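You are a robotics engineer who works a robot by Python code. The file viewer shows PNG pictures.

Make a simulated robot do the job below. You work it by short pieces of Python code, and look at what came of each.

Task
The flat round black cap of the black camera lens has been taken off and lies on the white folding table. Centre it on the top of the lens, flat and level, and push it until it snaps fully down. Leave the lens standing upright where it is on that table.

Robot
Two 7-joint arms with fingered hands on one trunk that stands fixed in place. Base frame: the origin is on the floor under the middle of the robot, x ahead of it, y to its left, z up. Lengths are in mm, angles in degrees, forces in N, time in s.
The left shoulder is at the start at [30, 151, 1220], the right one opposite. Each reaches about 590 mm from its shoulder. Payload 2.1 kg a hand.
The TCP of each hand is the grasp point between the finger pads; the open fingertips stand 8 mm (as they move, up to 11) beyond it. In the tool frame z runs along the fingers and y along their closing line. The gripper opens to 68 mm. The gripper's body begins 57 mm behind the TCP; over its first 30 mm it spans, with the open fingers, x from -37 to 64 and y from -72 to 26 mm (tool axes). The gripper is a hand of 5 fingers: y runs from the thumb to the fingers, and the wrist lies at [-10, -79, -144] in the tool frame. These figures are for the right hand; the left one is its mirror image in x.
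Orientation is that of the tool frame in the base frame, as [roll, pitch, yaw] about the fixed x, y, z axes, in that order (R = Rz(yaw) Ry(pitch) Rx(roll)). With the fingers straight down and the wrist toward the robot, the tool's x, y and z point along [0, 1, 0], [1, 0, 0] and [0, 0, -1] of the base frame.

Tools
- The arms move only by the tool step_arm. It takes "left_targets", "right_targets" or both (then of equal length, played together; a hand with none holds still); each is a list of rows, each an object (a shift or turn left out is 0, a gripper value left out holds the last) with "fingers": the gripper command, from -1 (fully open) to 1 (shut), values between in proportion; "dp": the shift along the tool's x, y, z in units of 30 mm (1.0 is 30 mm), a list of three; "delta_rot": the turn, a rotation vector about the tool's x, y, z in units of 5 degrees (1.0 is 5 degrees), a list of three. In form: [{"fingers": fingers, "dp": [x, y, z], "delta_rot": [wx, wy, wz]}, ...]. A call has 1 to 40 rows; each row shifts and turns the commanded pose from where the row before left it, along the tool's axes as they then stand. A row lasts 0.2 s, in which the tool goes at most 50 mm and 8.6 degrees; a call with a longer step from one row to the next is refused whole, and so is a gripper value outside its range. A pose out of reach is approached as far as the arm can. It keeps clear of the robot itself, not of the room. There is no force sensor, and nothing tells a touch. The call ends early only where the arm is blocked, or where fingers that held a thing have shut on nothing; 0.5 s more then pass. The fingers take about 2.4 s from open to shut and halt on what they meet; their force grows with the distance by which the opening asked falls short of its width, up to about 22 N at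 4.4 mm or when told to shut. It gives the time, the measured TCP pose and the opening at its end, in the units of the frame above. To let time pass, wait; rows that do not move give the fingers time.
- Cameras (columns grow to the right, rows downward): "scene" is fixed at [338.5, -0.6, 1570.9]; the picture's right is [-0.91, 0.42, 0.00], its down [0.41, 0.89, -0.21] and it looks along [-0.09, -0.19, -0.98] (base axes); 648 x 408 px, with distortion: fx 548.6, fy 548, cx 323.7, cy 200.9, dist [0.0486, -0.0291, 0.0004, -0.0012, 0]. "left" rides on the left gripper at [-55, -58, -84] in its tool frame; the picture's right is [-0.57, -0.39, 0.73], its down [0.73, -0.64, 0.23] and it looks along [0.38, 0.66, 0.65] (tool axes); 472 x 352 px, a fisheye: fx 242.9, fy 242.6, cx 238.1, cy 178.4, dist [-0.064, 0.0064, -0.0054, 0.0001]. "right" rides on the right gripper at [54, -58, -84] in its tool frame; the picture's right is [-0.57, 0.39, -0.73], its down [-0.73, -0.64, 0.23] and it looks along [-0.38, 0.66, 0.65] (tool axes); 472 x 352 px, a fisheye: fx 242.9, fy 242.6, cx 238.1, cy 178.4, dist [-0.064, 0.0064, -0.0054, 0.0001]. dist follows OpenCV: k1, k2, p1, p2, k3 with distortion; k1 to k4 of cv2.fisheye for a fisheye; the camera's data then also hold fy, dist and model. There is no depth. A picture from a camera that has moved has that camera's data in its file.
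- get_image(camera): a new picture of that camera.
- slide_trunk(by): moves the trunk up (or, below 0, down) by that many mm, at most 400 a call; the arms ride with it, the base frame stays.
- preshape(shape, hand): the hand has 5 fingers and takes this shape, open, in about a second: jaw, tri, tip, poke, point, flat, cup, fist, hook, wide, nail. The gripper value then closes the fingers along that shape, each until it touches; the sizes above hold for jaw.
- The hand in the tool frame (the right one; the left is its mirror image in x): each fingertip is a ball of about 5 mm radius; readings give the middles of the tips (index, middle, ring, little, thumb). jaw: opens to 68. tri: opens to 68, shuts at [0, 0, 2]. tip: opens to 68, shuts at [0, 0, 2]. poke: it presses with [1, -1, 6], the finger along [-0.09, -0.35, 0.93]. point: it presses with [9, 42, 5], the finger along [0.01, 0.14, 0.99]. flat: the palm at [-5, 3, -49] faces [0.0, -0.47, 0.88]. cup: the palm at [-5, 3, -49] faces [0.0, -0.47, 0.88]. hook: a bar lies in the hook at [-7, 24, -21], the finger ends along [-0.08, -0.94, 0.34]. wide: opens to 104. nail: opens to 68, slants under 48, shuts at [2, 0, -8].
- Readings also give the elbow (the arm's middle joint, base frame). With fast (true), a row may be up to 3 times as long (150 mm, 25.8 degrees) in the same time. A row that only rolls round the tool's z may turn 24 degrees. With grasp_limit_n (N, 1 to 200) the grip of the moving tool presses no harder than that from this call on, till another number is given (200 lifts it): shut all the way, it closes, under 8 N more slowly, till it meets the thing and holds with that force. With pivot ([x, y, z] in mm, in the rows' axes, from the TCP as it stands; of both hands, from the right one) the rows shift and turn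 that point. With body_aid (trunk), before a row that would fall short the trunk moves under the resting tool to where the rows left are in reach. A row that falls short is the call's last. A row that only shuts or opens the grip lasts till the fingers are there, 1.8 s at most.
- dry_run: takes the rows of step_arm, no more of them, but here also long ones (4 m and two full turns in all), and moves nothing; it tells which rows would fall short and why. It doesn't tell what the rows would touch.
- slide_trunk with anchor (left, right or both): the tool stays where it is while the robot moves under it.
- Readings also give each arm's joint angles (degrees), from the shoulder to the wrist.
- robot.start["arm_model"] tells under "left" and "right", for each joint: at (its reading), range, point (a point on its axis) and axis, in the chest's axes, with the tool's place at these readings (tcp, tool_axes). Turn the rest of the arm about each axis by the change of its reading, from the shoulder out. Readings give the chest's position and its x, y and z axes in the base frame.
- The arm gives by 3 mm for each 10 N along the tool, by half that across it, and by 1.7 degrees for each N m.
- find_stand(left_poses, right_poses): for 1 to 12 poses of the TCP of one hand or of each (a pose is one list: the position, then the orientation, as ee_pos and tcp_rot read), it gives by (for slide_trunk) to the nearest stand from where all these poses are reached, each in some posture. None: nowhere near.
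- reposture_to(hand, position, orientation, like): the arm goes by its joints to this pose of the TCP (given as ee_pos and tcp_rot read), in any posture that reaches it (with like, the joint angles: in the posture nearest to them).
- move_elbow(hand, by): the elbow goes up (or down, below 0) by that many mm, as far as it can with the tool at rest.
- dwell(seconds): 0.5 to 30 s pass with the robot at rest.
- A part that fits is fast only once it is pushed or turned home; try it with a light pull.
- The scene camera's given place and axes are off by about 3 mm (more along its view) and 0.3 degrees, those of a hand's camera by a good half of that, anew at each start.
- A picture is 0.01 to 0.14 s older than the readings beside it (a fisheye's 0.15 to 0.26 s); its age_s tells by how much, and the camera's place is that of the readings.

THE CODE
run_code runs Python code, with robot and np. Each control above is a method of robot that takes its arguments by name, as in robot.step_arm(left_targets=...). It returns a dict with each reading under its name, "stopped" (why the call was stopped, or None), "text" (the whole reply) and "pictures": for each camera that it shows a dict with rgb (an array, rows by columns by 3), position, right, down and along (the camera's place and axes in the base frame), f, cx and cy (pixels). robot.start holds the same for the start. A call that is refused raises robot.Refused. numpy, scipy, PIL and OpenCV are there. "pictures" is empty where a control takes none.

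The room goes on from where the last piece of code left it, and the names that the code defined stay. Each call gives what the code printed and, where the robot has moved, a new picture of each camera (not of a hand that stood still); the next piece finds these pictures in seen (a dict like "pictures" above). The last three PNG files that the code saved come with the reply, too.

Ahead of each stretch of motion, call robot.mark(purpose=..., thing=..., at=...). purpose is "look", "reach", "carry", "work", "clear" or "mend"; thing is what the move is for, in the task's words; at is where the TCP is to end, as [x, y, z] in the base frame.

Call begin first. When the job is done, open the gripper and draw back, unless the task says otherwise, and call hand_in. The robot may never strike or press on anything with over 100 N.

Request:
begin()

```text
The code runs in /workdir/runs/start0.
time_s: 0.0
left_ee_pos: [315.1, 69.9, 1002.6]
left_tcp_rot: [-179.9, -0.1, 90.0]
left_finger_gap: 67.6
left_shape: jaw
left_fingertips: [[-4.2, 38.3, 1.9], [6.5, 38.7, 2.9], [17.1, 39.0, 0.9], [28.4, 37.0, -12.9], [-0.2, -39.5, 1.2]]
left_joint angles: [16.4, 6.9, -24.5, 129.1, -3.8, -105.2, 24.2]
left_elbow: [103.3, 167.7, 1013.9]
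right_ee_pos: [257.3, -225.8, 1017.0]
right_tcp_rot: [-180.0, -0.2, 90.1]
right_finger_gap: 68.1
right_shape: jaw
right_fingertips: [[4.1, 37.7, 2.4], [-7.1, 38.7, 3.0], [-17.5, 38.7, -0.2], [-28.0, 37.5, -12.0], [0.7, -39.3, 0.7]]
right_joint angles: [-23.0, 62.3, 17.1, 144.3, 42.4, -75.4, 41.2]
right_elbow: [12.8, -347.3, 1122.9]
trunk travel left (down, up): [-460.0, 444.0]
chest position: [12.1, -2.6, 1220.6]
chest axes: [[0.9989, 0.0005, -0.0459], [-0.0004, 1.0, 0.0013], [0.0459, -0.0013, 0.9989]]
at 0 s; pictures: scene, right, left
```

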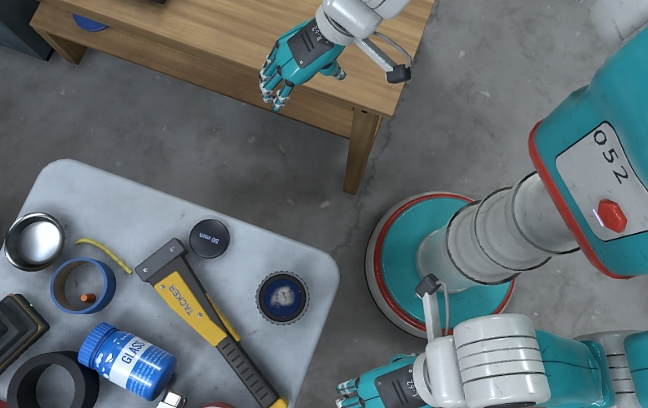

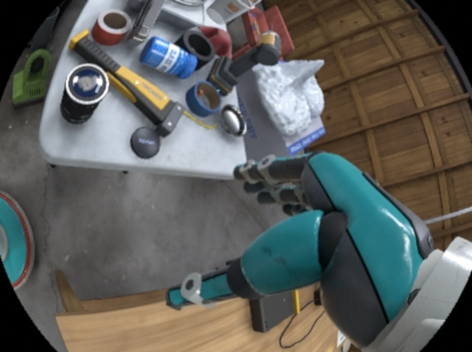

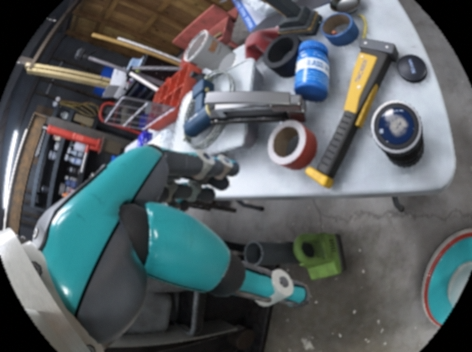

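```python
import cv2, numpy as np
from PIL import Image
S=robot.start
print(S.keys())
for k,p in S['pictures'].items():
    print(k,{a:(b if a!='rgb' else b.shape) for a,b in p.items()})
print(S['arm_model'])
def crop(p,box,s,name):
    im=Image.fromarray(p['rgb']).crop(box); im=im.resize((im.width*s,im.height*s),Image.BICUBIC); im.save(name)
P0=S['pictures']
crop(P0['scene'],(170,200,330,340),7,'a.png')
crop(P0['right'],(40,50,180,180),7,'b.png')
crop(P0['left'],(350,40,460,180),7,'c.png')
```

```text
dict_keys(['stopped', 'text', 'time_s', 'left_ee_pos', 'left_tcp_rot', 'left_finger_gap', 'left_shape', 'left_fingertips', 'left_joint angles', 'left_elbow', 'right_ee_pos', 'right_tcp_rot', 'right_finger_gap', 'right_shape', 'right_fingertips', 'right_joint angles', 'right_elbow', 'trunk travel left (down, up)', 'chest position', 'chest axes', 'pictures', 'arm_model'])
scene {'position': array([ 3.3850e+02, -6.0000e-01,  1.5709e+03]), 'right': array([-0.9096,  0.4154,  0.    ]), 'down': array([ 0.4064,  0.8897, -0.2079]), 'along': array([-0.0864, -0.1891, -0.9781]), 'f': 548.6, 'cx': 323.7, 'cy': 200.9, 'fy': 548.0, 'dist': array([ 0.0486, -0.0291,  0.0004, -0.0012,  0.    ]), 'model': 'radial', 'age_s': 0.108, 'rgb': (408, 648, 3)}
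right {'position': array([ 197. , -172.4, 1102.2]), 'right': array([ 0.39  , -0.5666,  0.7259]), 'down': array([-0.6402, -0.7334, -0.2286]), 'along': array([ 0.6619, -0.3755, -0.6488]), 'f': 242.9, 'cx': 238.1, 'cy': 178.4, 'fy': 242.6, 'dist': array([-0.064 ,  0.0064, -0.0054,  0.0001]), 'model': 'fisheye', 'age_s': 0.232, 'rgb': (352, 472, 3)}
left {'position': array([ 257.2,   15.5, 1085.3]), 'right': array([-0.3874, -0.5647, -0.7286]), 'down': array([-0.6414,  0.7329, -0.227 ]), 'along': array([ 0.6622,  0.3794, -0.6461]), 'f': 242.9, 'cx': 238.1, 'cy': 178.4, 'fy': 242.6, 'dist': array([-0.064 ,  0.0064, -0.0054,  0.0001]), 'model': 'fisheye', 'age_s': 0.218, 'rgb': (352, 472, 3)}
{'left': {'at': [16.38, 6.86, -24.53, 129.07, -3.78, -105.15, 24.22], 'range': [[-66.0, 170.0], [-23.0, 147.0], [-147.0, 147.0], [2.0, 144.0], [-164.0, 164.0], [-115.0, 115.0], [-172.0, 172.0]], 'point': [[17.0, 93.3, 0.0], [17.0, 152.5, -0.1], [35.5, 160.2, -62.4], [101.1, 167.8, -202.6], [153.7, 138.1, -168.7], [223.7, 84.1, -63.9], [258.8, 84.0, -106.2]], 'axis': [[-0.0001, -1.0, 0.0013], [0.9587, 0.0003, 0.2843], [-0.2823, -0.1182, 0.952], [-0.3672, -0.9035, -0.2211], [-0.5102, 0.3944, -0.7643], [-0.3152, -0.9126, -0.2605], [-0.639, 0.0012, 0.7692]], 'slides': [False, False, False, False, False, False, False], 'tcp': [309.6, 74.0, -203.8], 'tool_axes': [[-0.0003, 1.0, -0.0018], [0.9989, 0.0004, 0.0474], [0.0474, -0.0017, -0.9989]]}, 'right': {'at': [-22.99, 62.32, 17.12, 144.25, 42.41, -75.44, 41.2], 'range': [[-66.0, 170.0], [-23.0, 147.0], [-147.0, 147.0], [2.0, 144.0], [-164.0, 164.0], [-115.0, 115.0], [-172.0, 172.0]], 'point': [[16.9, -90.1, 0.3], [16.9, -149.2, 0.3], [5.1, -207.3, -27.6], [2.4, -346.2, -96.2], [66.4, -320.9, -87.8], [165.1, -233.3, -50.8], [200.2, -233.3, -93.1]],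 'axis': [[-0.0001, -1.0, 0.0013], [-0.9215, 0.0006, 0.3883], [-0.1804, -0.8861, -0.4269], [0.0574, -0.4428, 0.8948], [0.7201, 0.6391, 0.2701], [0.5087, -0.751, 0.4209], [0.6378, 0.0004, -0.7702]], 'slides': [False, False, False, False, False, False, False], 'tcp': [250.9, -223.4, -190.8], 'tool_axes': [[-0.0019, 1.0, -0.0011], [0.9989, 0.0019, 0.0458], [0.0458, -0.001, -0.9989]]}}
at 0 s; pictures: a.png, b.png, c.png
```

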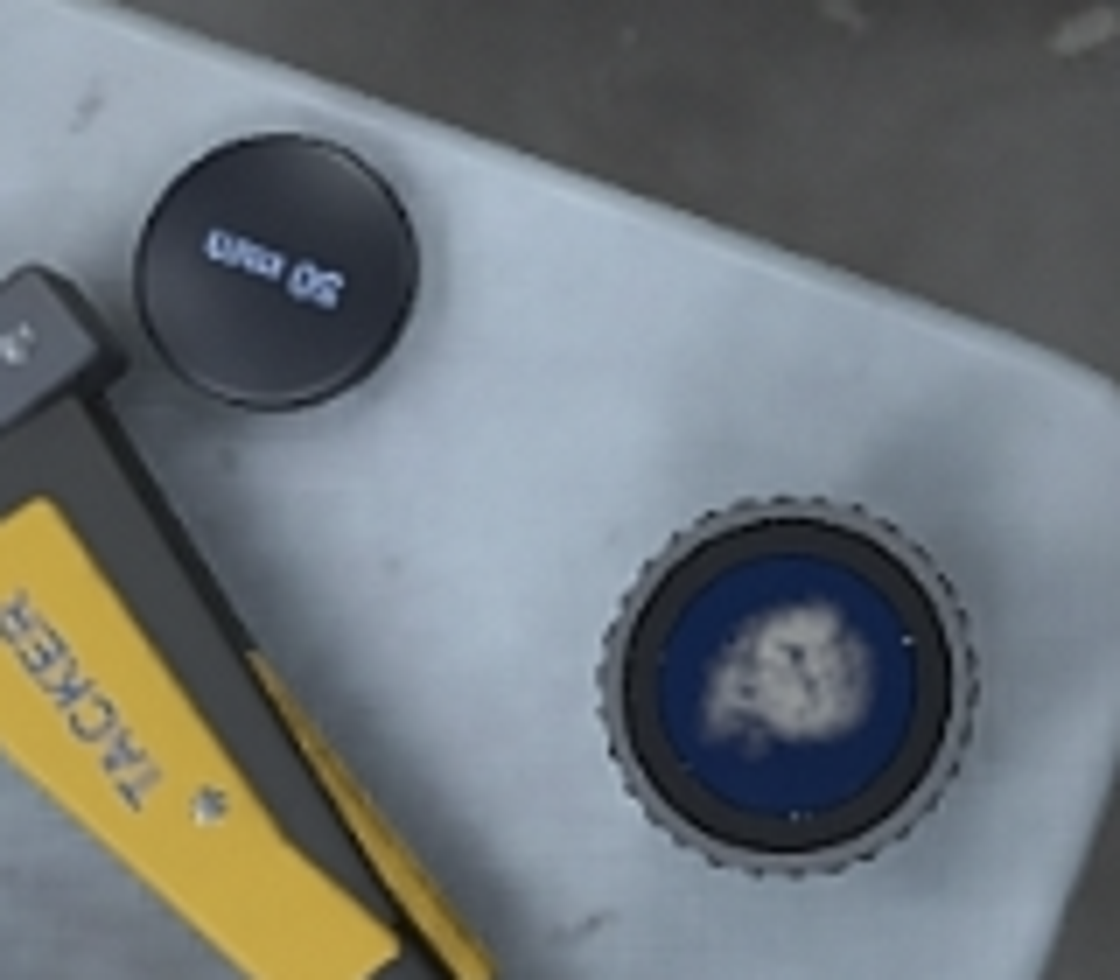

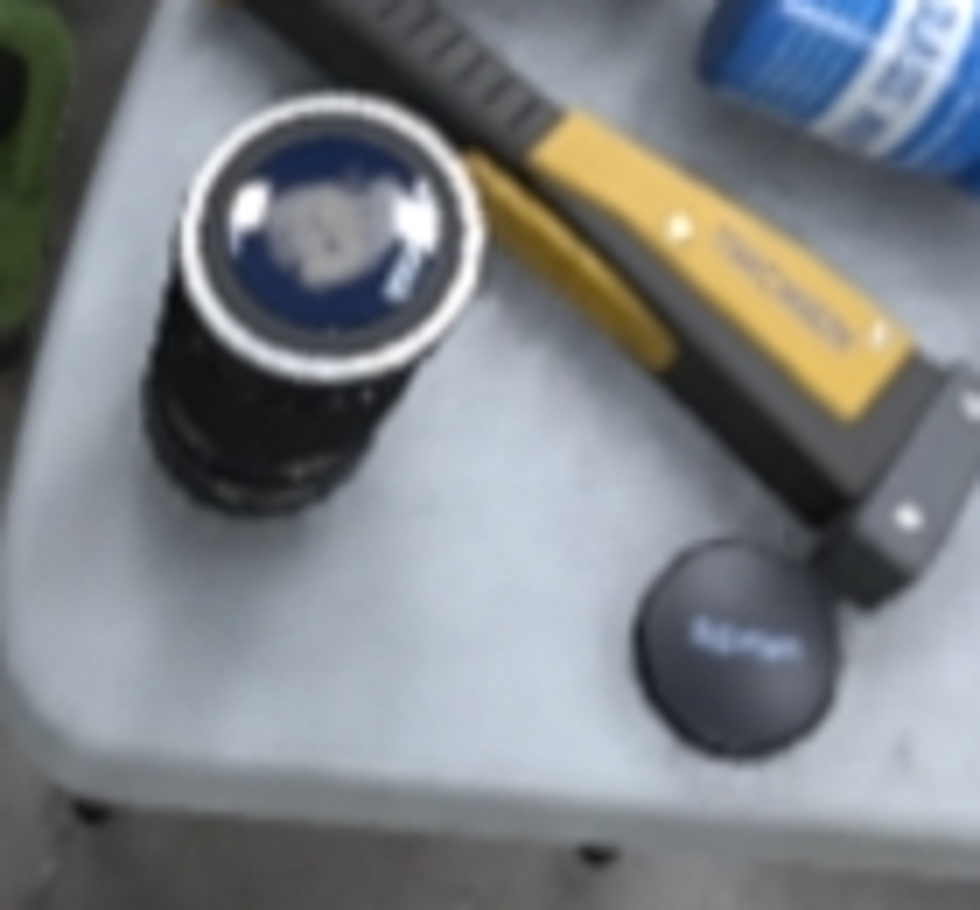

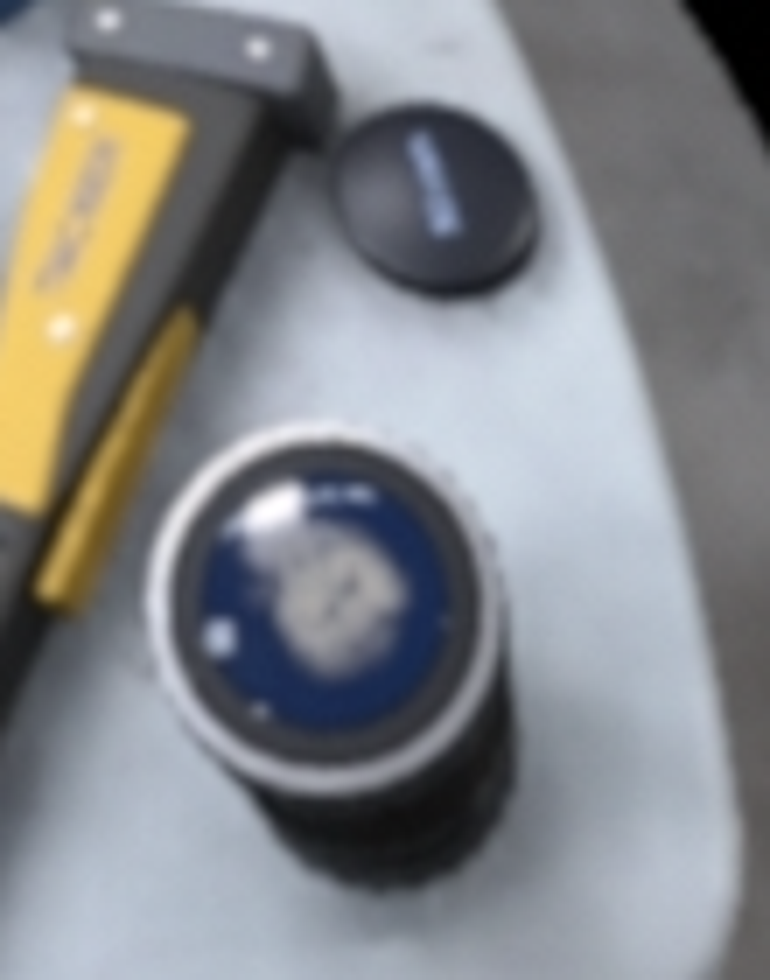

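```python
from scipy.optimize import least_squares
from scipy.spatial.transform import Rotation as Rot
def camR(p):
    R=np.array([p['right'],p['down'],p['along']],float)
    u,_,v=np.linalg.svd(R); return u@v
def Kmat(p): return np.array([[p['f'],0,p['cx']],[0,p['fy'],p['cy']],[0,0,1.]])
def proj(p,X):
    X=np.atleast_2d(np.array(X,float)); Xc=(X-p['position'])@camR(p).T
    if p['model']=='fisheye':
        r=np.hypot(Xc[:,0],Xc[:,1]); th=np.arctan2(r,Xc[:,2]); k=p['dist']
        td=th*(1+k[0]*th**2+k[1]*th**4+k[2]*th**6+k[3]*th**8)
        return np.c_[p['cx']+p['f']*td*Xc[:,0]/r,p['cy']+p['fy']*td*Xc[:,1]/r]
    uv,_=cv2.projectPoints(Xc.reshape(-1,1,3),np.zeros(3),np.zeros(3),Kmat(p),np.array(p['dist'],float))
    return uv.reshape(-1,2)
def ray(p,uv):
    uv=np.array(uv,float).reshape(-1,1,2)
    if p['model']=='fisheye': n=cv2.fisheye.undistortPoints(uv,Kmat(p),np.array(p['dist'],float))
    else: n=cv2.undistortPoints(uv,Kmat(p),np.array(p['dist'],float))
    n=n.reshape(-1,2); d=np.c_[n,np.ones(len(n))]@camR(p)
    return d/np.linalg.norm(d,axis=1)[:,None]
def tri(obs):
    A=np.zeros((3,3));b=np.zeros(3)
    for p,uv in obs:
        d=ray(p,uv)[0];M=np.eye(3)-np.outer(d,d);A+=M;b+=M@p['position']
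    X=np.linalg.solve(A,b)
    return X,[np.round(proj(p,X)[0]-uv,2) for p,uv in obs]
def onz(p,uv,z):
    d=ray(p,uv); return p['position']+d*((z-p['position'][2])/d[:,2])[:,None]
def u(o,s,x,y): return np.array([o[0]+(x+.5)/s-.5,o[1]+(y+.5)/s-.5])
sc,rc,lc=P0['scene'],P0['right'],P0['left']
A=lambda x,y:(sc,u((170,200),7,x,y)); B=lambda x,y:(rc,u((40,50),7,x,y)); C=lambda x,y:(lc,u((350,40),7,x,y))
print('lens',tri([A(788,686),B(333,236),C(324,606)]))
print('cap',tri([A(276,270),B(743,643),C(435,190)]))
print('rivet',tri([A(208,806),B(678,227),C(60,328)]))
print('rivet2',tri([A(17,347),B(908,517),C(258,47)]))
print('yellowcorner',tri([A(45,495),B(850,421),C(190,122)]))
```

```text
lens (array([379.83355551, -49.69960394, 802.34448769]), [array([-0.56, -0.32]), array([ 1.03, -0.96]), array([1.16, 1.75])])
cap (array([ 449.15159013, -183.05578883,  730.12107577]), [array([0.1 , 0.02]), array([ 1.28, -0.67]), array([0.91, 1.19])])
rivet (array([500.43763971, -80.10634915, 753.24772856]), [array([ 0.2 , -0.28]), array([ 1.65, -0.8 ]), array([1.02, 1.64])])
rivet2 (array([ 502.37835188, -186.06045286,  752.06935964]), [array([ 0.01, -0.11]), array([ 1.36, -0.82]), array([1.11, 1.3 ])])
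yellowcorner (array([ 508.72718998, -154.65652001,  749.76975651]), [array([ 0.1 , -0.12]), array([ 1.22, -0.65]), array([0.88, 1.15])])
at 0 s; pictures: none, as the robot has not moved
```

```python
from scipy.ndimage import map_coordinates, gaussian_filter
def rect(p,c,z,half,res=0.15,name=None):
    n=int(2*half/res)
    g=(np.arange(n)-n/2+.5)*res
    # picture: up = +x , left = +y
    X=c[0]-g[:,None]+0*g[None,:];Y=c[1]-g[None,:]+0*g[:,None]
    uv=proj(p,np.c_[X.ravel(),Y.ravel(),np.full(X.size,z)]).astype(np.float32)
    im=cv2.remap(p['rgb'],uv[:,0].reshape(n,n),uv[:,1].reshape(n,n),cv2.INTER_CUBIC)
    return im
ims=[rect(p,(380,-50),802,50,0.2) for p in (sc,rc,lc)]
Image.fromarray(np.hstack(ims)).save('a.png')
ims=[rect(p,(449,-183),730,50,0.2) for p in (sc,rc,lc)]
Image.fromarray(np.hstack(ims)).save('b.png')
Image.fromarray(rect(sc,(480,-100),725,220,0.45)).save('c.png')
```

```text
at 0 s; pictures: a.png, b.png, c.png
```

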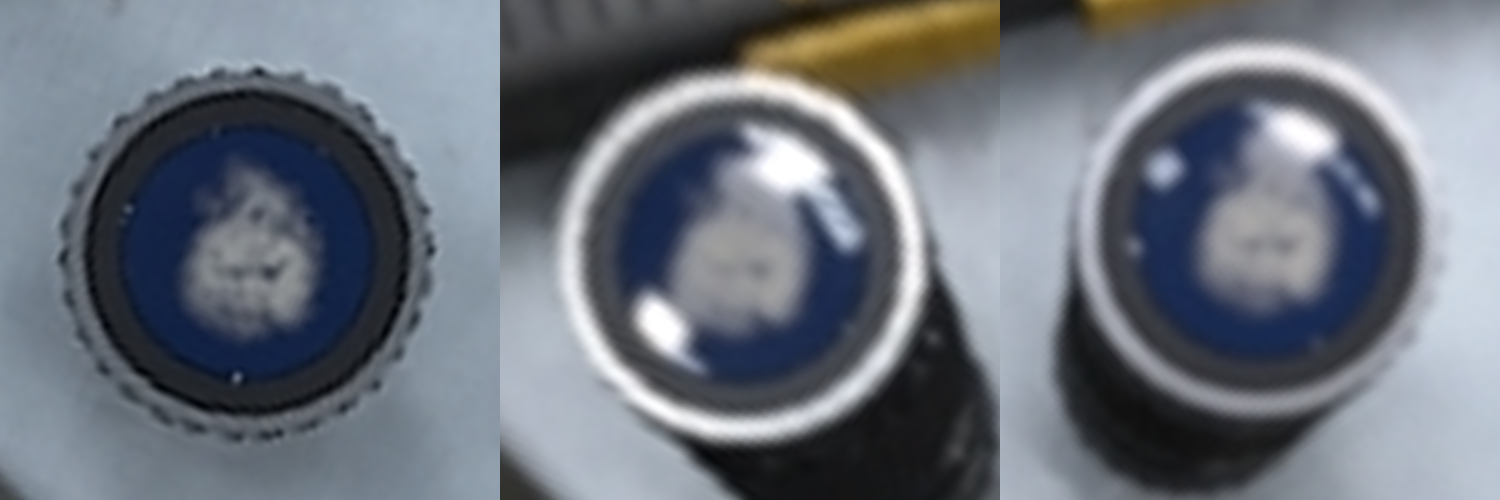

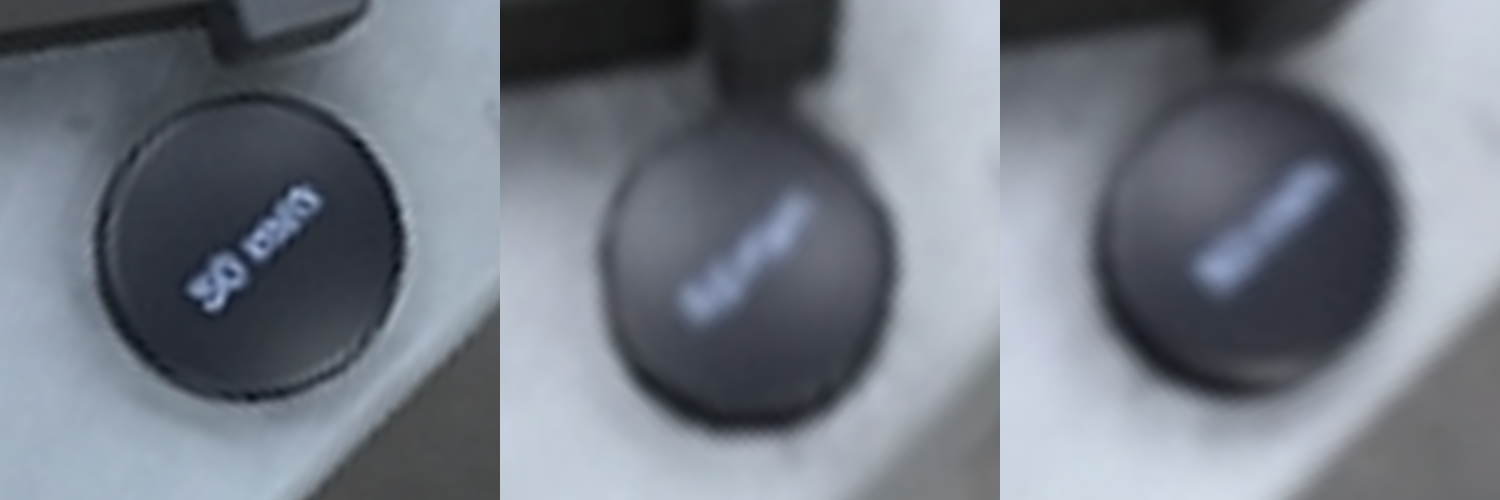

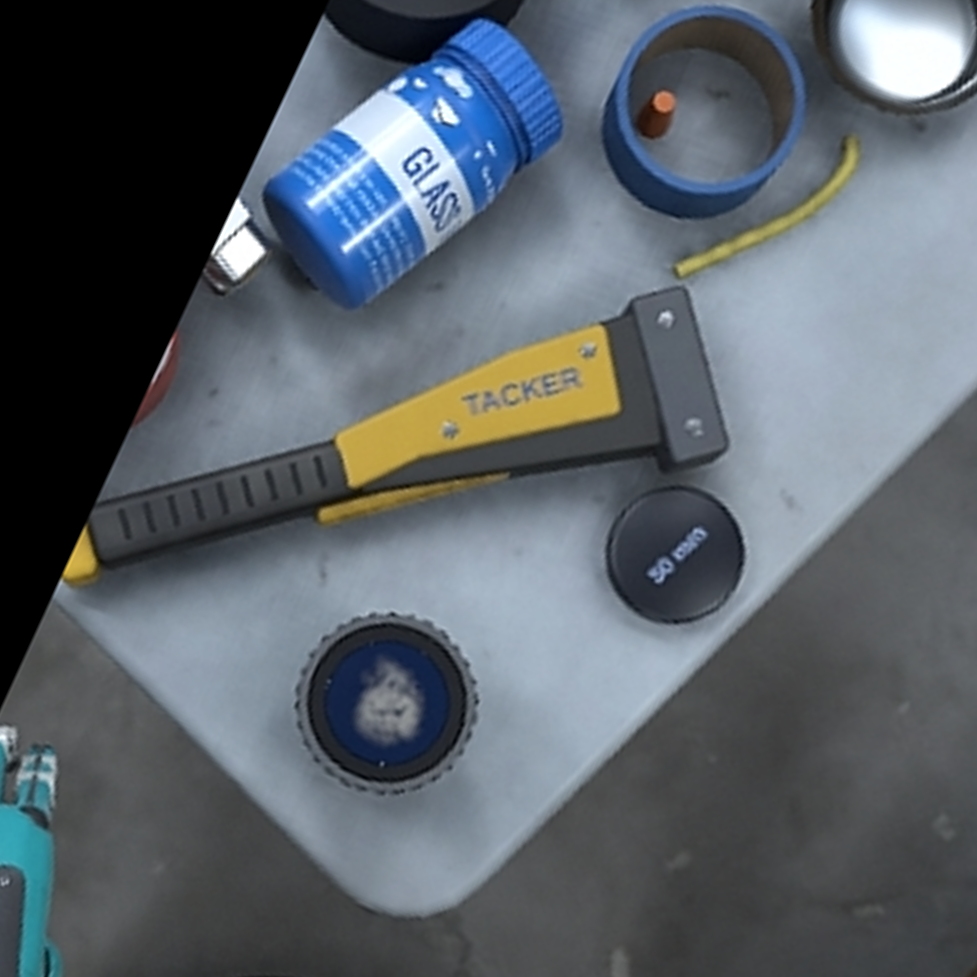

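```python
for yaw in (20,30,40):
    for z in (728,):
        r=robot.find_stand(right_poses=[[449,-183,z,180,0,yaw],[449,-183,z+60,180,0,yaw]])
        print(yaw,r['text'])
for yaw in (30,60,90,110):
    r=robot.find_stand(right_poses=[[380,-50,805,180,0,yaw],[380,-50,850,180,0,yaw]])
    print('lens',yaw,r['text'])
    r=robot.find_stand(right_poses=[[449,-183,728,180,0,30],[449,-183,840,180,0,30],[380,-50,800,180,0,yaw],[380,-50,850,180,0,yaw]])
    print('all',yaw,r['text'])
ims=[rect(p,(430,-130),722,150,0.5) for p in (sc,rc,lc)]
Image.fromarray(np.hstack(ims)).save('a.png')
crop(sc,(230,0,440,130),5,'b.png')
crop(rc,(150,130,350,330),5,'c.png')
```

```text
20 by: -400.0
30 by: -300.0
40 by: -300.0
lens 30 by: -200.0
all 30 by: -300.0
lens 60 by: -200.0
all 60 by: -300.0
lens 90 by: -100.0
all 90 by: -300.0
lens 110 by: -100.0
all 110 by: -300.0
at 0 s; pictures: scene, a.png, b.png, c.png
```

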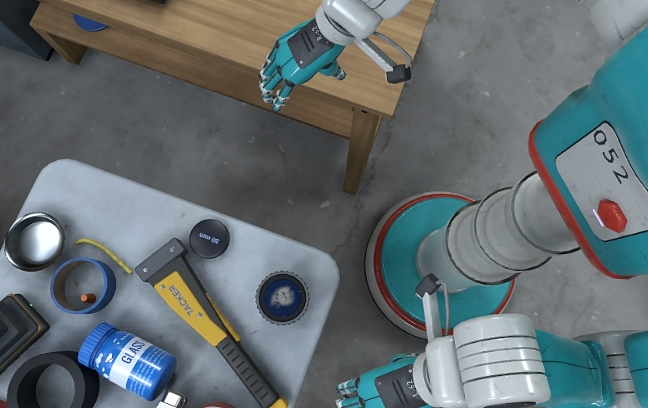

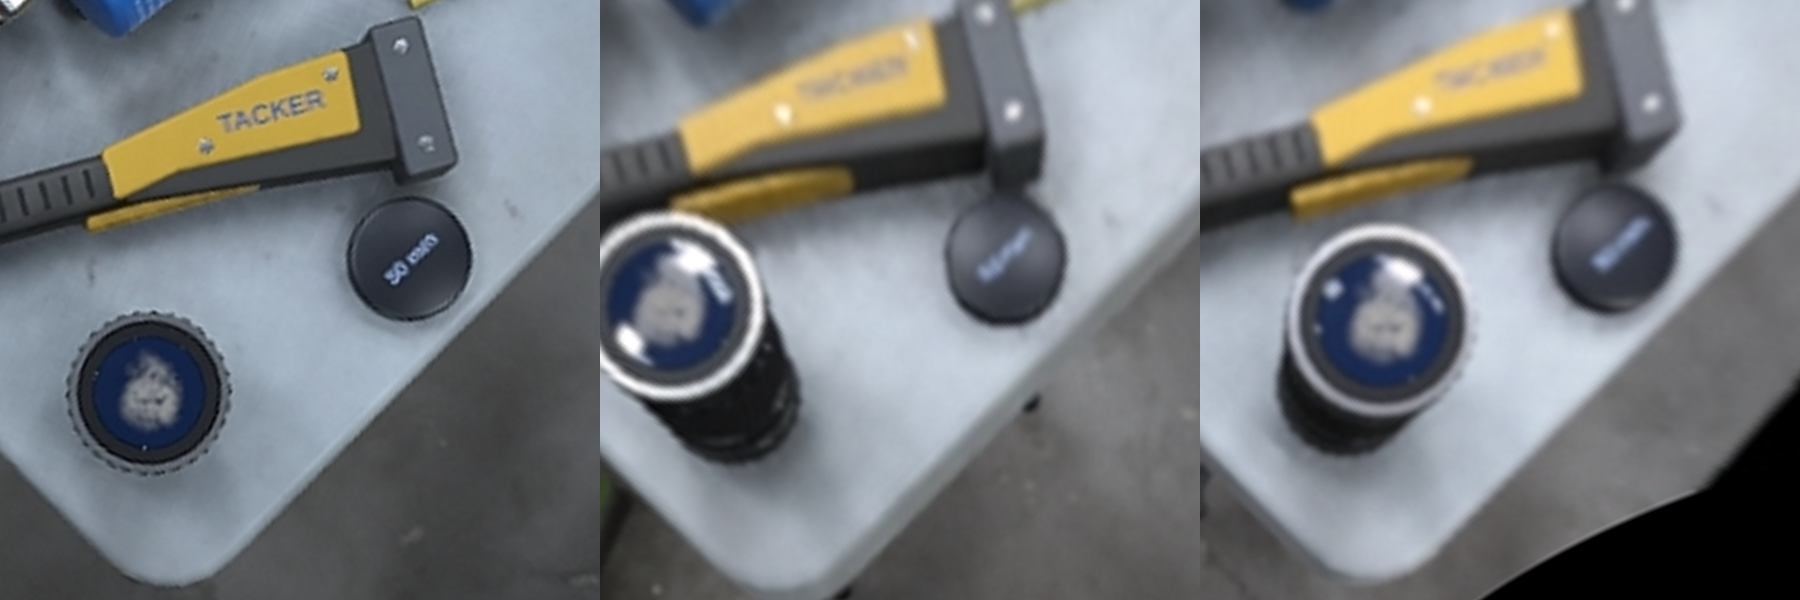

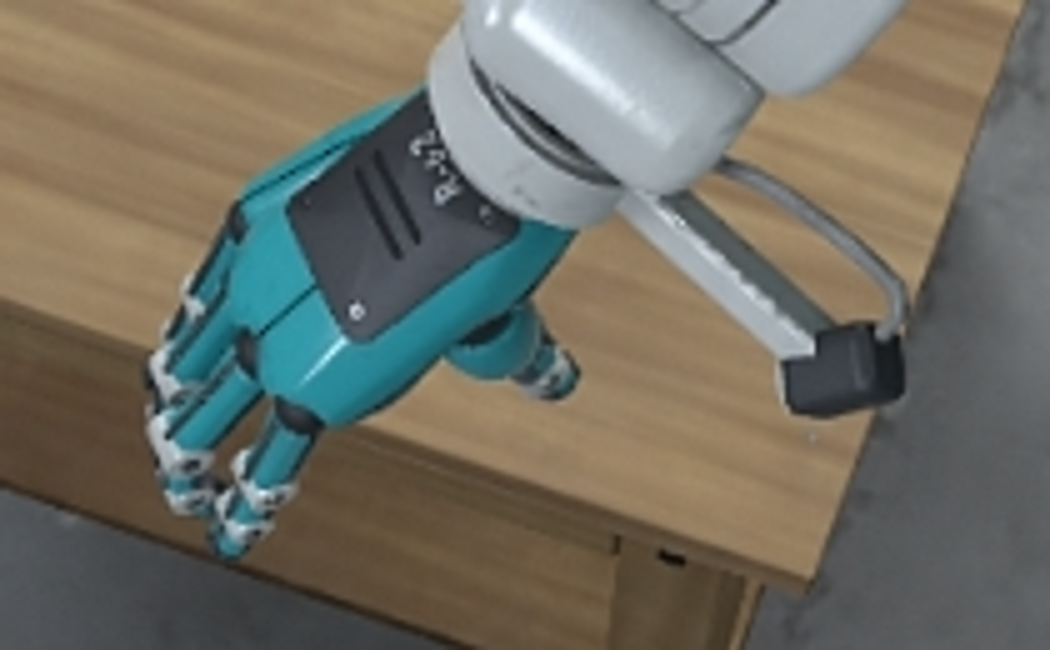

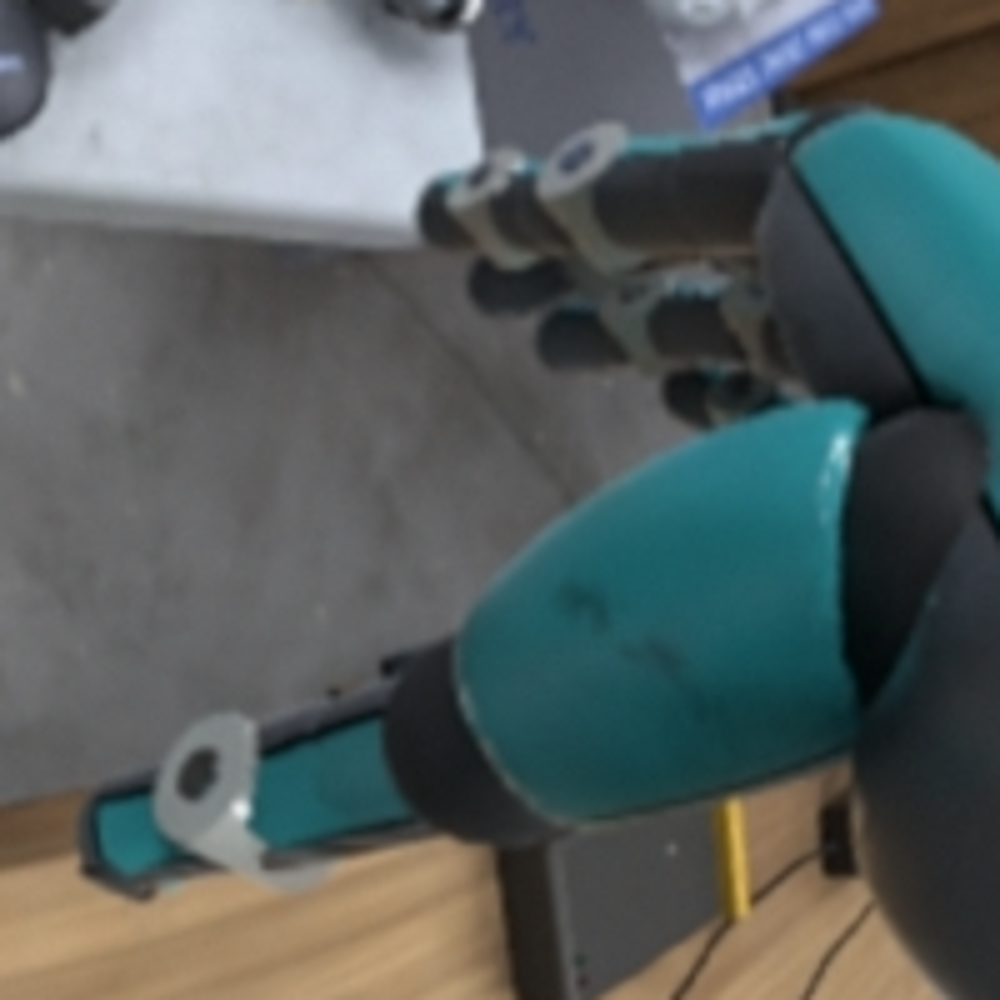

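```python
AM=S['arm_model']
def fk(hand,q):
    m=AM[hand]; pts=np.array(m['point'],float); ax=np.array(m['axis'],float); tcp=np.array(m['tcp'],float); T=np.array(m['tool_axes'],float).T
    for i in range(7):
        R=Rot.from_rotvec(ax[i]/np.linalg.norm(ax[i])*np.radians(q[i]-m['at'][i])).as_matrix()
        o=pts[i].copy()
        pts[i+1:]=(pts[i+1:]-o)@R.T+o; ax[i+1:]=ax[i+1:]@R.T; tcp=R@(tcp-o)+o; T=R@T
    return tcp,T,pts
def RM(rpy): return Rot.from_euler('xyz',rpy,degrees=True).as_matrix()
def ik(hand,pos,R,cp,ca,q0,w=0.01):
    ca=np.array(ca); pc=ca@(np.array(pos)-cp); Rc=ca@R
    rg=np.array(AM[hand]['range'])
    def f(q):
        t,T,_=fk(hand,q)
        return np.r_[t-pc,200*Rot.from_matrix(T@Rc.T).as_rotvec(),w*(q-q0)]
    s=least_squares(f,np.clip(q0,rg[:,0]+.5,rg[:,1]-.5),bounds=(rg[:,0],rg[:,1]))
    pts=fk(hand,s.x)[2]@ca+cp
    return s.x,np.linalg.norm(s.fun[:6]),pts
np.set_printoptions(precision=1,suppress=True,linewidth=160)
q0=np.array(S['right_joint angles'])
for dz in (-160,-200,-240,-280):
  for yaw in (25,35):
    q,e,pts=ik('right',[449,-183,728],RM([180,0,yaw]),np.array(S['chest position'])+[0,0,dz],S['chest axes'],q0)
    print(dz,yaw,q,round(e,1),pts[3],pts[5])
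print('wood corner',tri([(sc,np.array([394,116.])),(rc,np.array([57,316.]))]))
print('speck',tri([(sc,proj(sc,[430+(300-212)*.5,-130+(300-516)*.5,722])[0]),(rc,proj(rc,[430+(300-218)*.5,-130+(300-510)*.5,722])[0]),(lc,proj(lc,[430+(300-210)*.5,-130+(300-516)*.5,722])[0])]))
crop(lc,(0,0,472,352),3,'a.png');crop(rc,(0,0,472,352),3,'b.png')
```

```text
-160 25 [ 59.1  -1.  -29.9  16.4 -13.9 -65.9  89.6] 0.3 [ 223.4 -135.3  958.4] [ 406.1 -115.4  871.9]
-160 35 [ 48.4   4.4 -25.9  39.2 -14.9 -70.   76.8] 0.0 [ 201.9 -157.5  924.2] [ 395.3 -123.7  871.8]
-200 25 [ 51.4   4.5 -25.9  45.4 -14.5 -84.3  81.6] 0.0 [ 208.9 -157.7  893.7] [ 406.4 -115.3  871.8]
-200 35 [ 46.7   7.4 -24.9  54.9 -12.7 -82.1  71.8] 0.0 [ 197.5 -169.2  879.7] [ 395.3 -123.7  871.8]
-240 25 [ 52.2   6.6 -25.5  56.3 -13.  -94.2  77.3] 0.0 [ 210.3 -165.9  856.3] [ 406.4 -115.3  871.8]
-240 35 [ 48.3   9.3 -24.9  64.1 -10.5 -91.5  68.3] 0.0 [ 201.  -176.6  845.2] [ 395.3 -123.7  871.8]
-280 25 [  55.3    8.   -25.6   62.7  -11.4 -102.2   74. ] 0.0 [ 216.4 -171.1  826.5] [ 406.4 -115.3  871.8]
-280 35 [ 52.   10.7 -25.2  69.8  -8.4 -99.4  65.5] 0.0 [ 208.6 -181.8  816.7] [ 395.3 -123.7  871.8]
wood corner (array([  96.1, -255. ,  696.3]), [array([-2.1,  0. ]), array([-1.4,  0.7])])
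speck (array([ 473.4, -236.8,  722. ]), [array([0.6, 0.5]), array([ 1.3, -0. ]), array([0.4, 0.7])])
at 0 s; pictures: a.png, b.png
```

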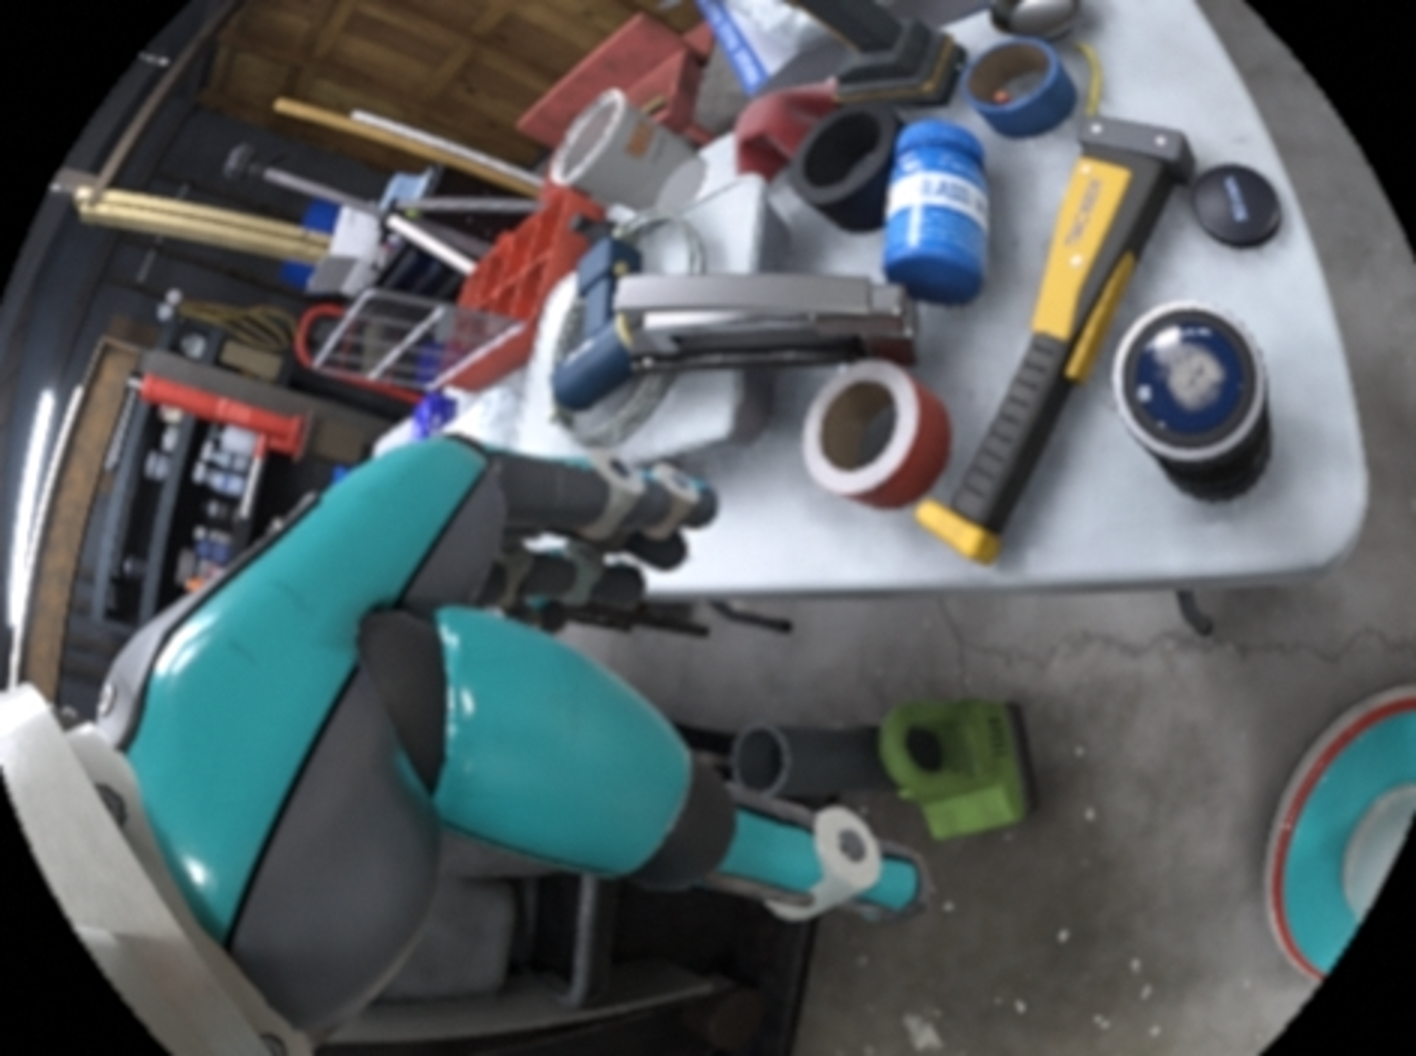

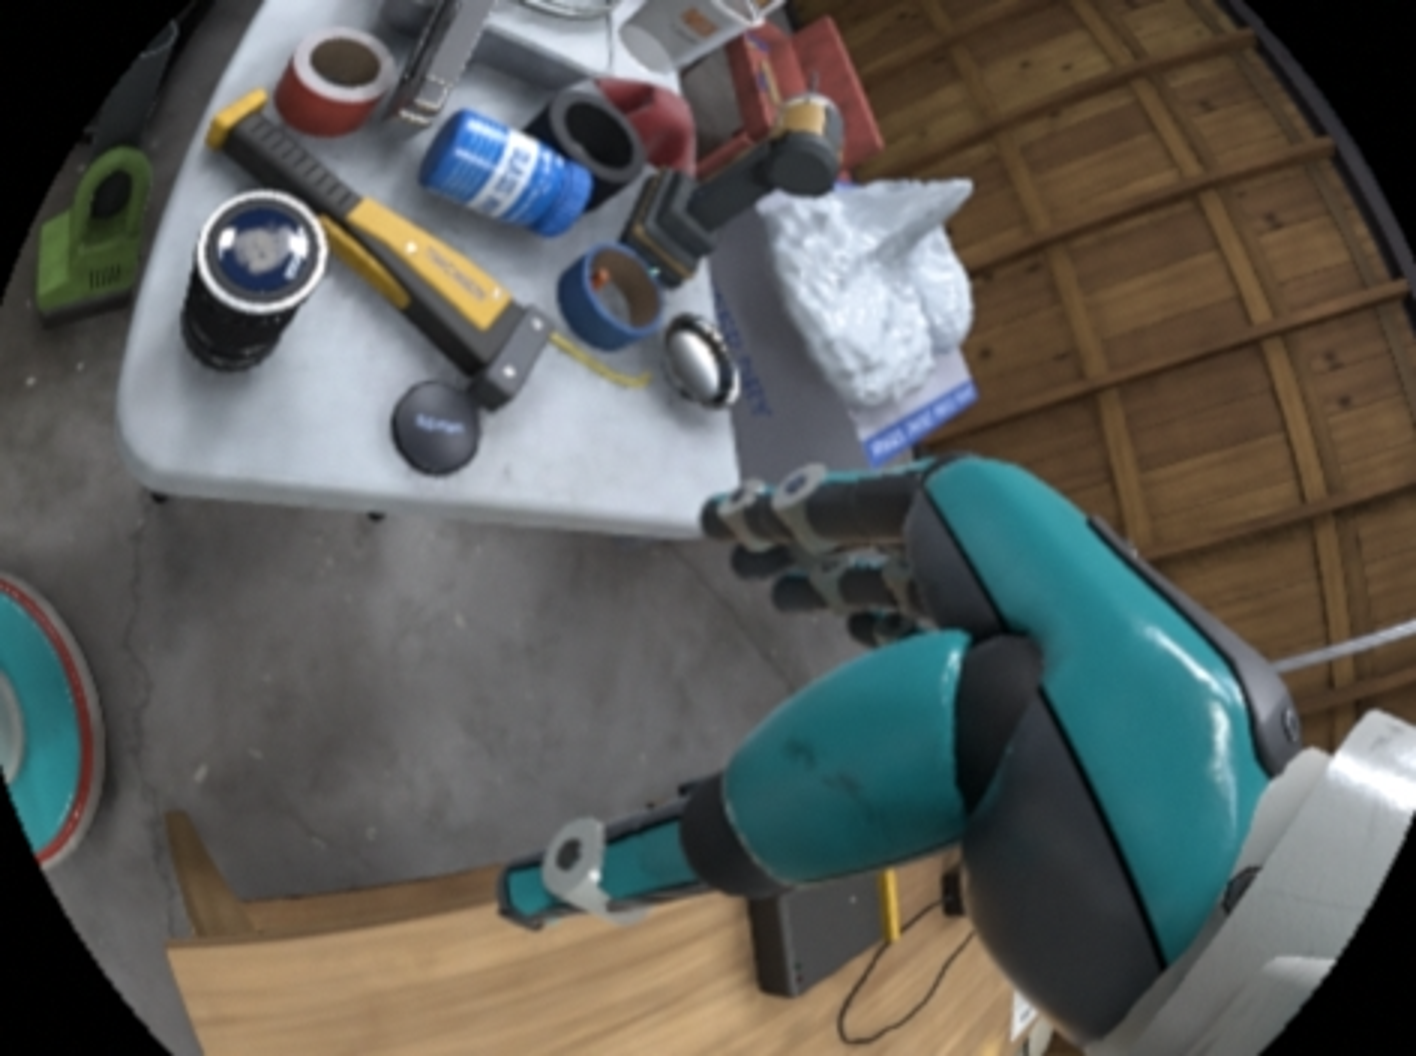

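```python
im=cv2.resize(lc['rgb'],None,fx=3,fy=3,interpolation=cv2.INTER_CUBIC)
for X in [(353,66,795),(353,98,810),(276,70,795),(236,80,900),(170,125,830),(103,168,770)]:
    uv=proj(lc,X)[0]; print(X,uv); cv2.circle(im,tuple(int(v) for v in uv*3+1),8,(255,0,0),2)
Image.fromarray(im).save('a.png')
im=cv2.resize(rc['rgb'],None,fx=3,fy=3,interpolation=cv2.INTER_CUBIC)
for X in [(353,66,795),(353,98,810),(276,70,795),(295,-226,810),(218,-226,810),(295,-254,820)]:
    uv=proj(rc,X)[0]; print(X,uv); cv2.circle(im,tuple(int(v) for v in uv*3+1),8,(255,0,0),2)
R=RM(S['right_tcp_rot'])
for t in S['right_fingertips']:
    uv=proj(rc,np.array(S['right_ee_pos'])+R@t)[0]; cv2.circle(im,tuple(int(v) for v in uv*3+1),4,(255,255,0),2)
Image.fromarray(im).save('b.png')
print(onz(lc,[(270,310),(230,245),(200,330),(250,335)],750))
```

```text
(353, 66, 795) [355.7 211.8]
(353, 98, 810) [333.8 228.7]
(276, 70, 795) [388.8 259.8]
(236, 80, 900) [380.2 315.1]
(170, 125, 830) [386.  359.9]
(103, 168, 770) [386.5 384.1]
(353, 66, 795) [44.6 45.5]
(353, 98, 810) [40.8 28.7]
(276, 70, 795) [ 6.8 67.5]
(295, -226, 810) [123.7 212.9]
(218, -226, 810) [ 88.5 258.2]
(295, -254, 820) [141.6 227.7]
[[333.6 296.  750. ]
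 [498.8 312.2 750. ]
 [380.9 529.2 750. ]
 [310.2 371.1 750. ]]
at 0 s; pictures: a.png, b.png
```

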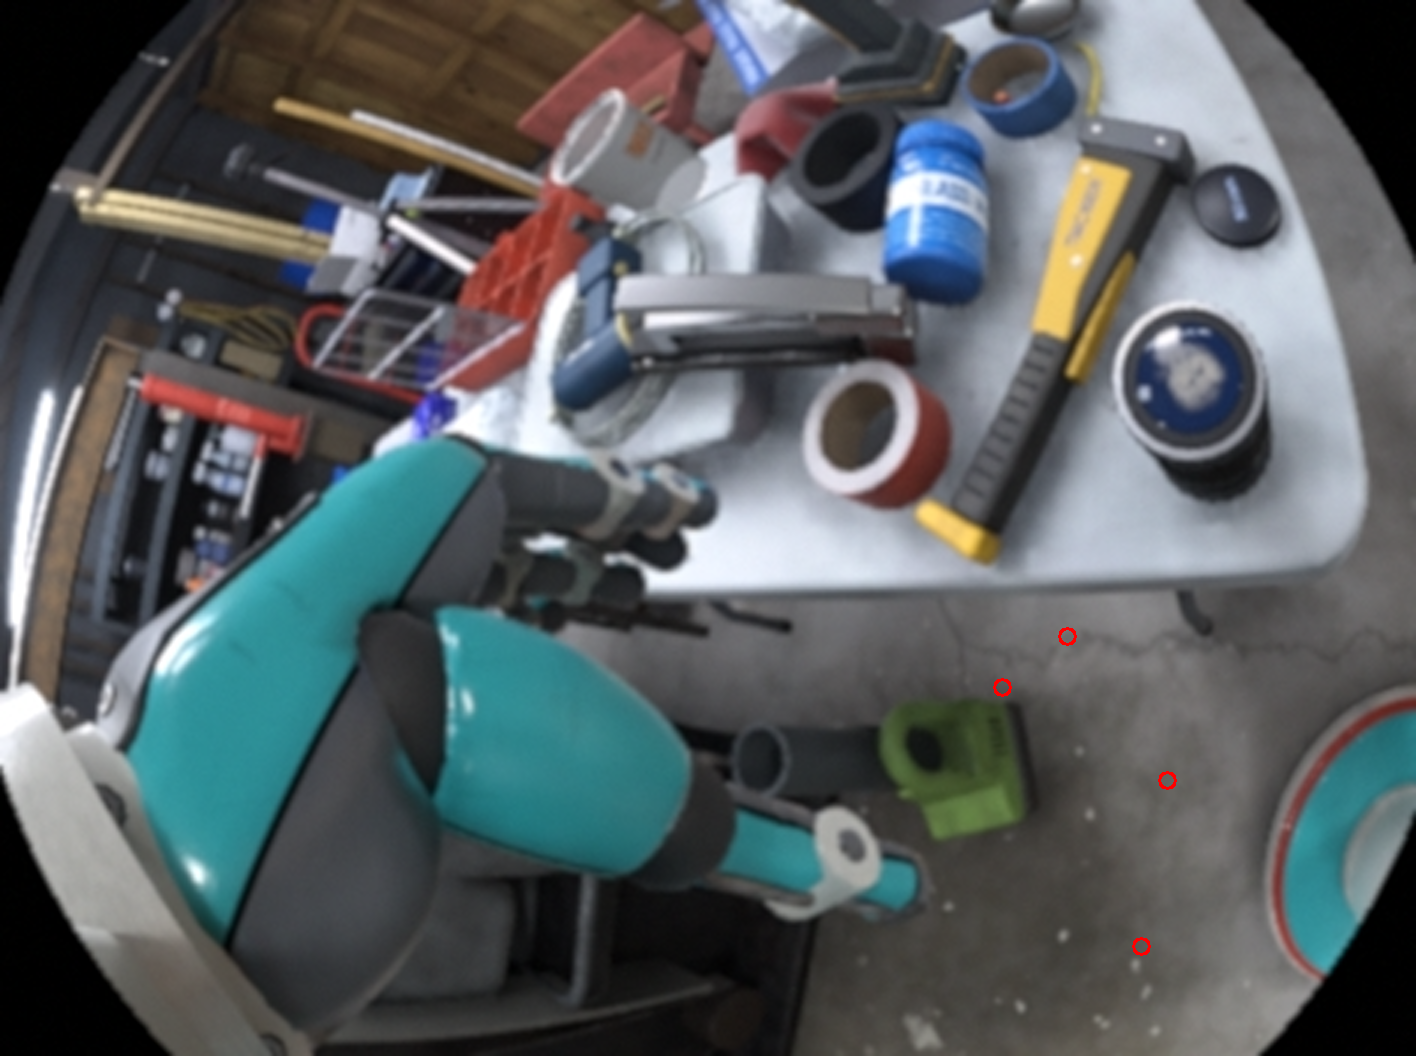

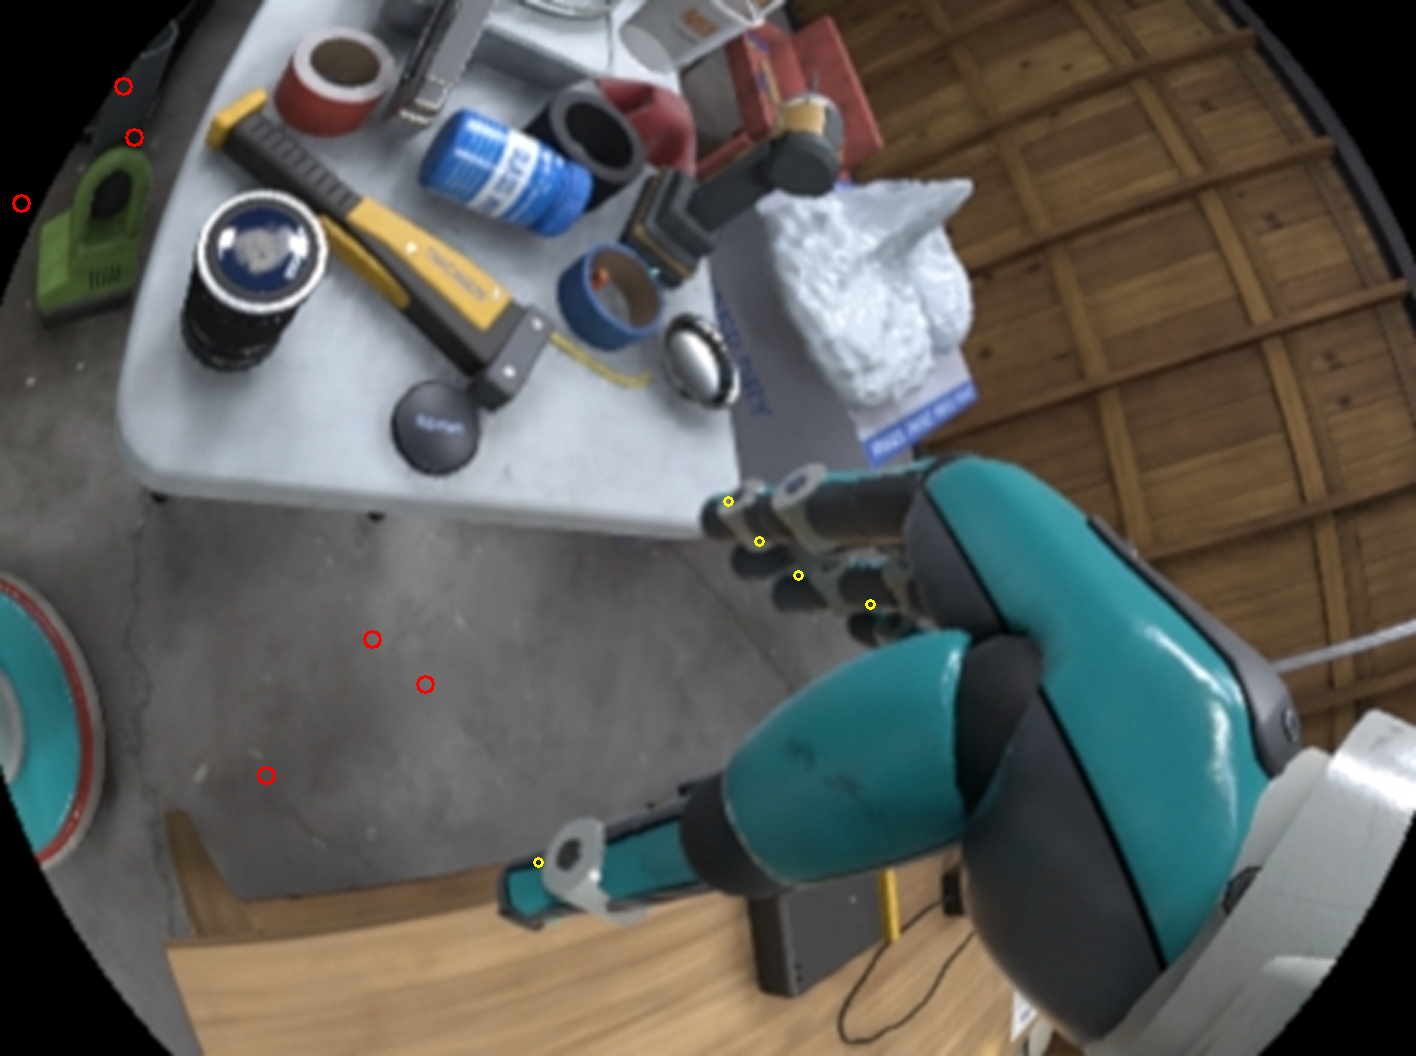

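```python
robot.mark(purpose="reach",thing="lens cap",at=[257,-226,817])
r=robot.slide_trunk(by=-200); print(r['text']); last=r
LOG=[(S,P0)]
```

```text
time_s: 3.0
left_ee_pos: [315.1, 71.3, 802.4]
left_tcp_rot: [-180.0, -0.1, 90.1]
left_finger_gap: 67.6
left_shape: jaw
left_fingertips: [[-4.2, 38.3, 1.9], [6.5, 38.7, 2.9], [17.1, 39.0, 0.9], [28.4, 37.0, -12.9], [-0.2, -39.5, 1.2]]
left_joint angles: [15.4, 0.9, -22.1, 134.9, -10.3, -107.0, 16.9]
left_elbow: [100.7, 143.8, 804.9]
right_ee_pos: [258.3, -227.7, 798.6]
right_tcp_rot: [-175.5, -0.2, 90.1]
right_finger_gap: 68.1
right_shape: jaw
right_fingertips: [[4.1, 37.7, 2.4], [-7.1, 38.7, 3.0], [-17.5, 38.7, -0.2], [-28.0, 37.5, -12.0], [0.7, -39.3, 0.7]]
right_joint angles: [-19.1, 54.8, 17.8, 144.4, 42.1, -80.5, 34.7]
right_elbow: [17.8, -334.1, 900.2]
trunk travel left (down, up): [-260.0, 644.0]
chest position: [31.6, -2.1, 1020.2]
chest axes: [[0.9912, 0.0002, -0.1327], [0.0, 1.0, 0.0014], [0.1327, -0.0014, 0.9912]]
at 3 s; pictures: scene, right, left
```

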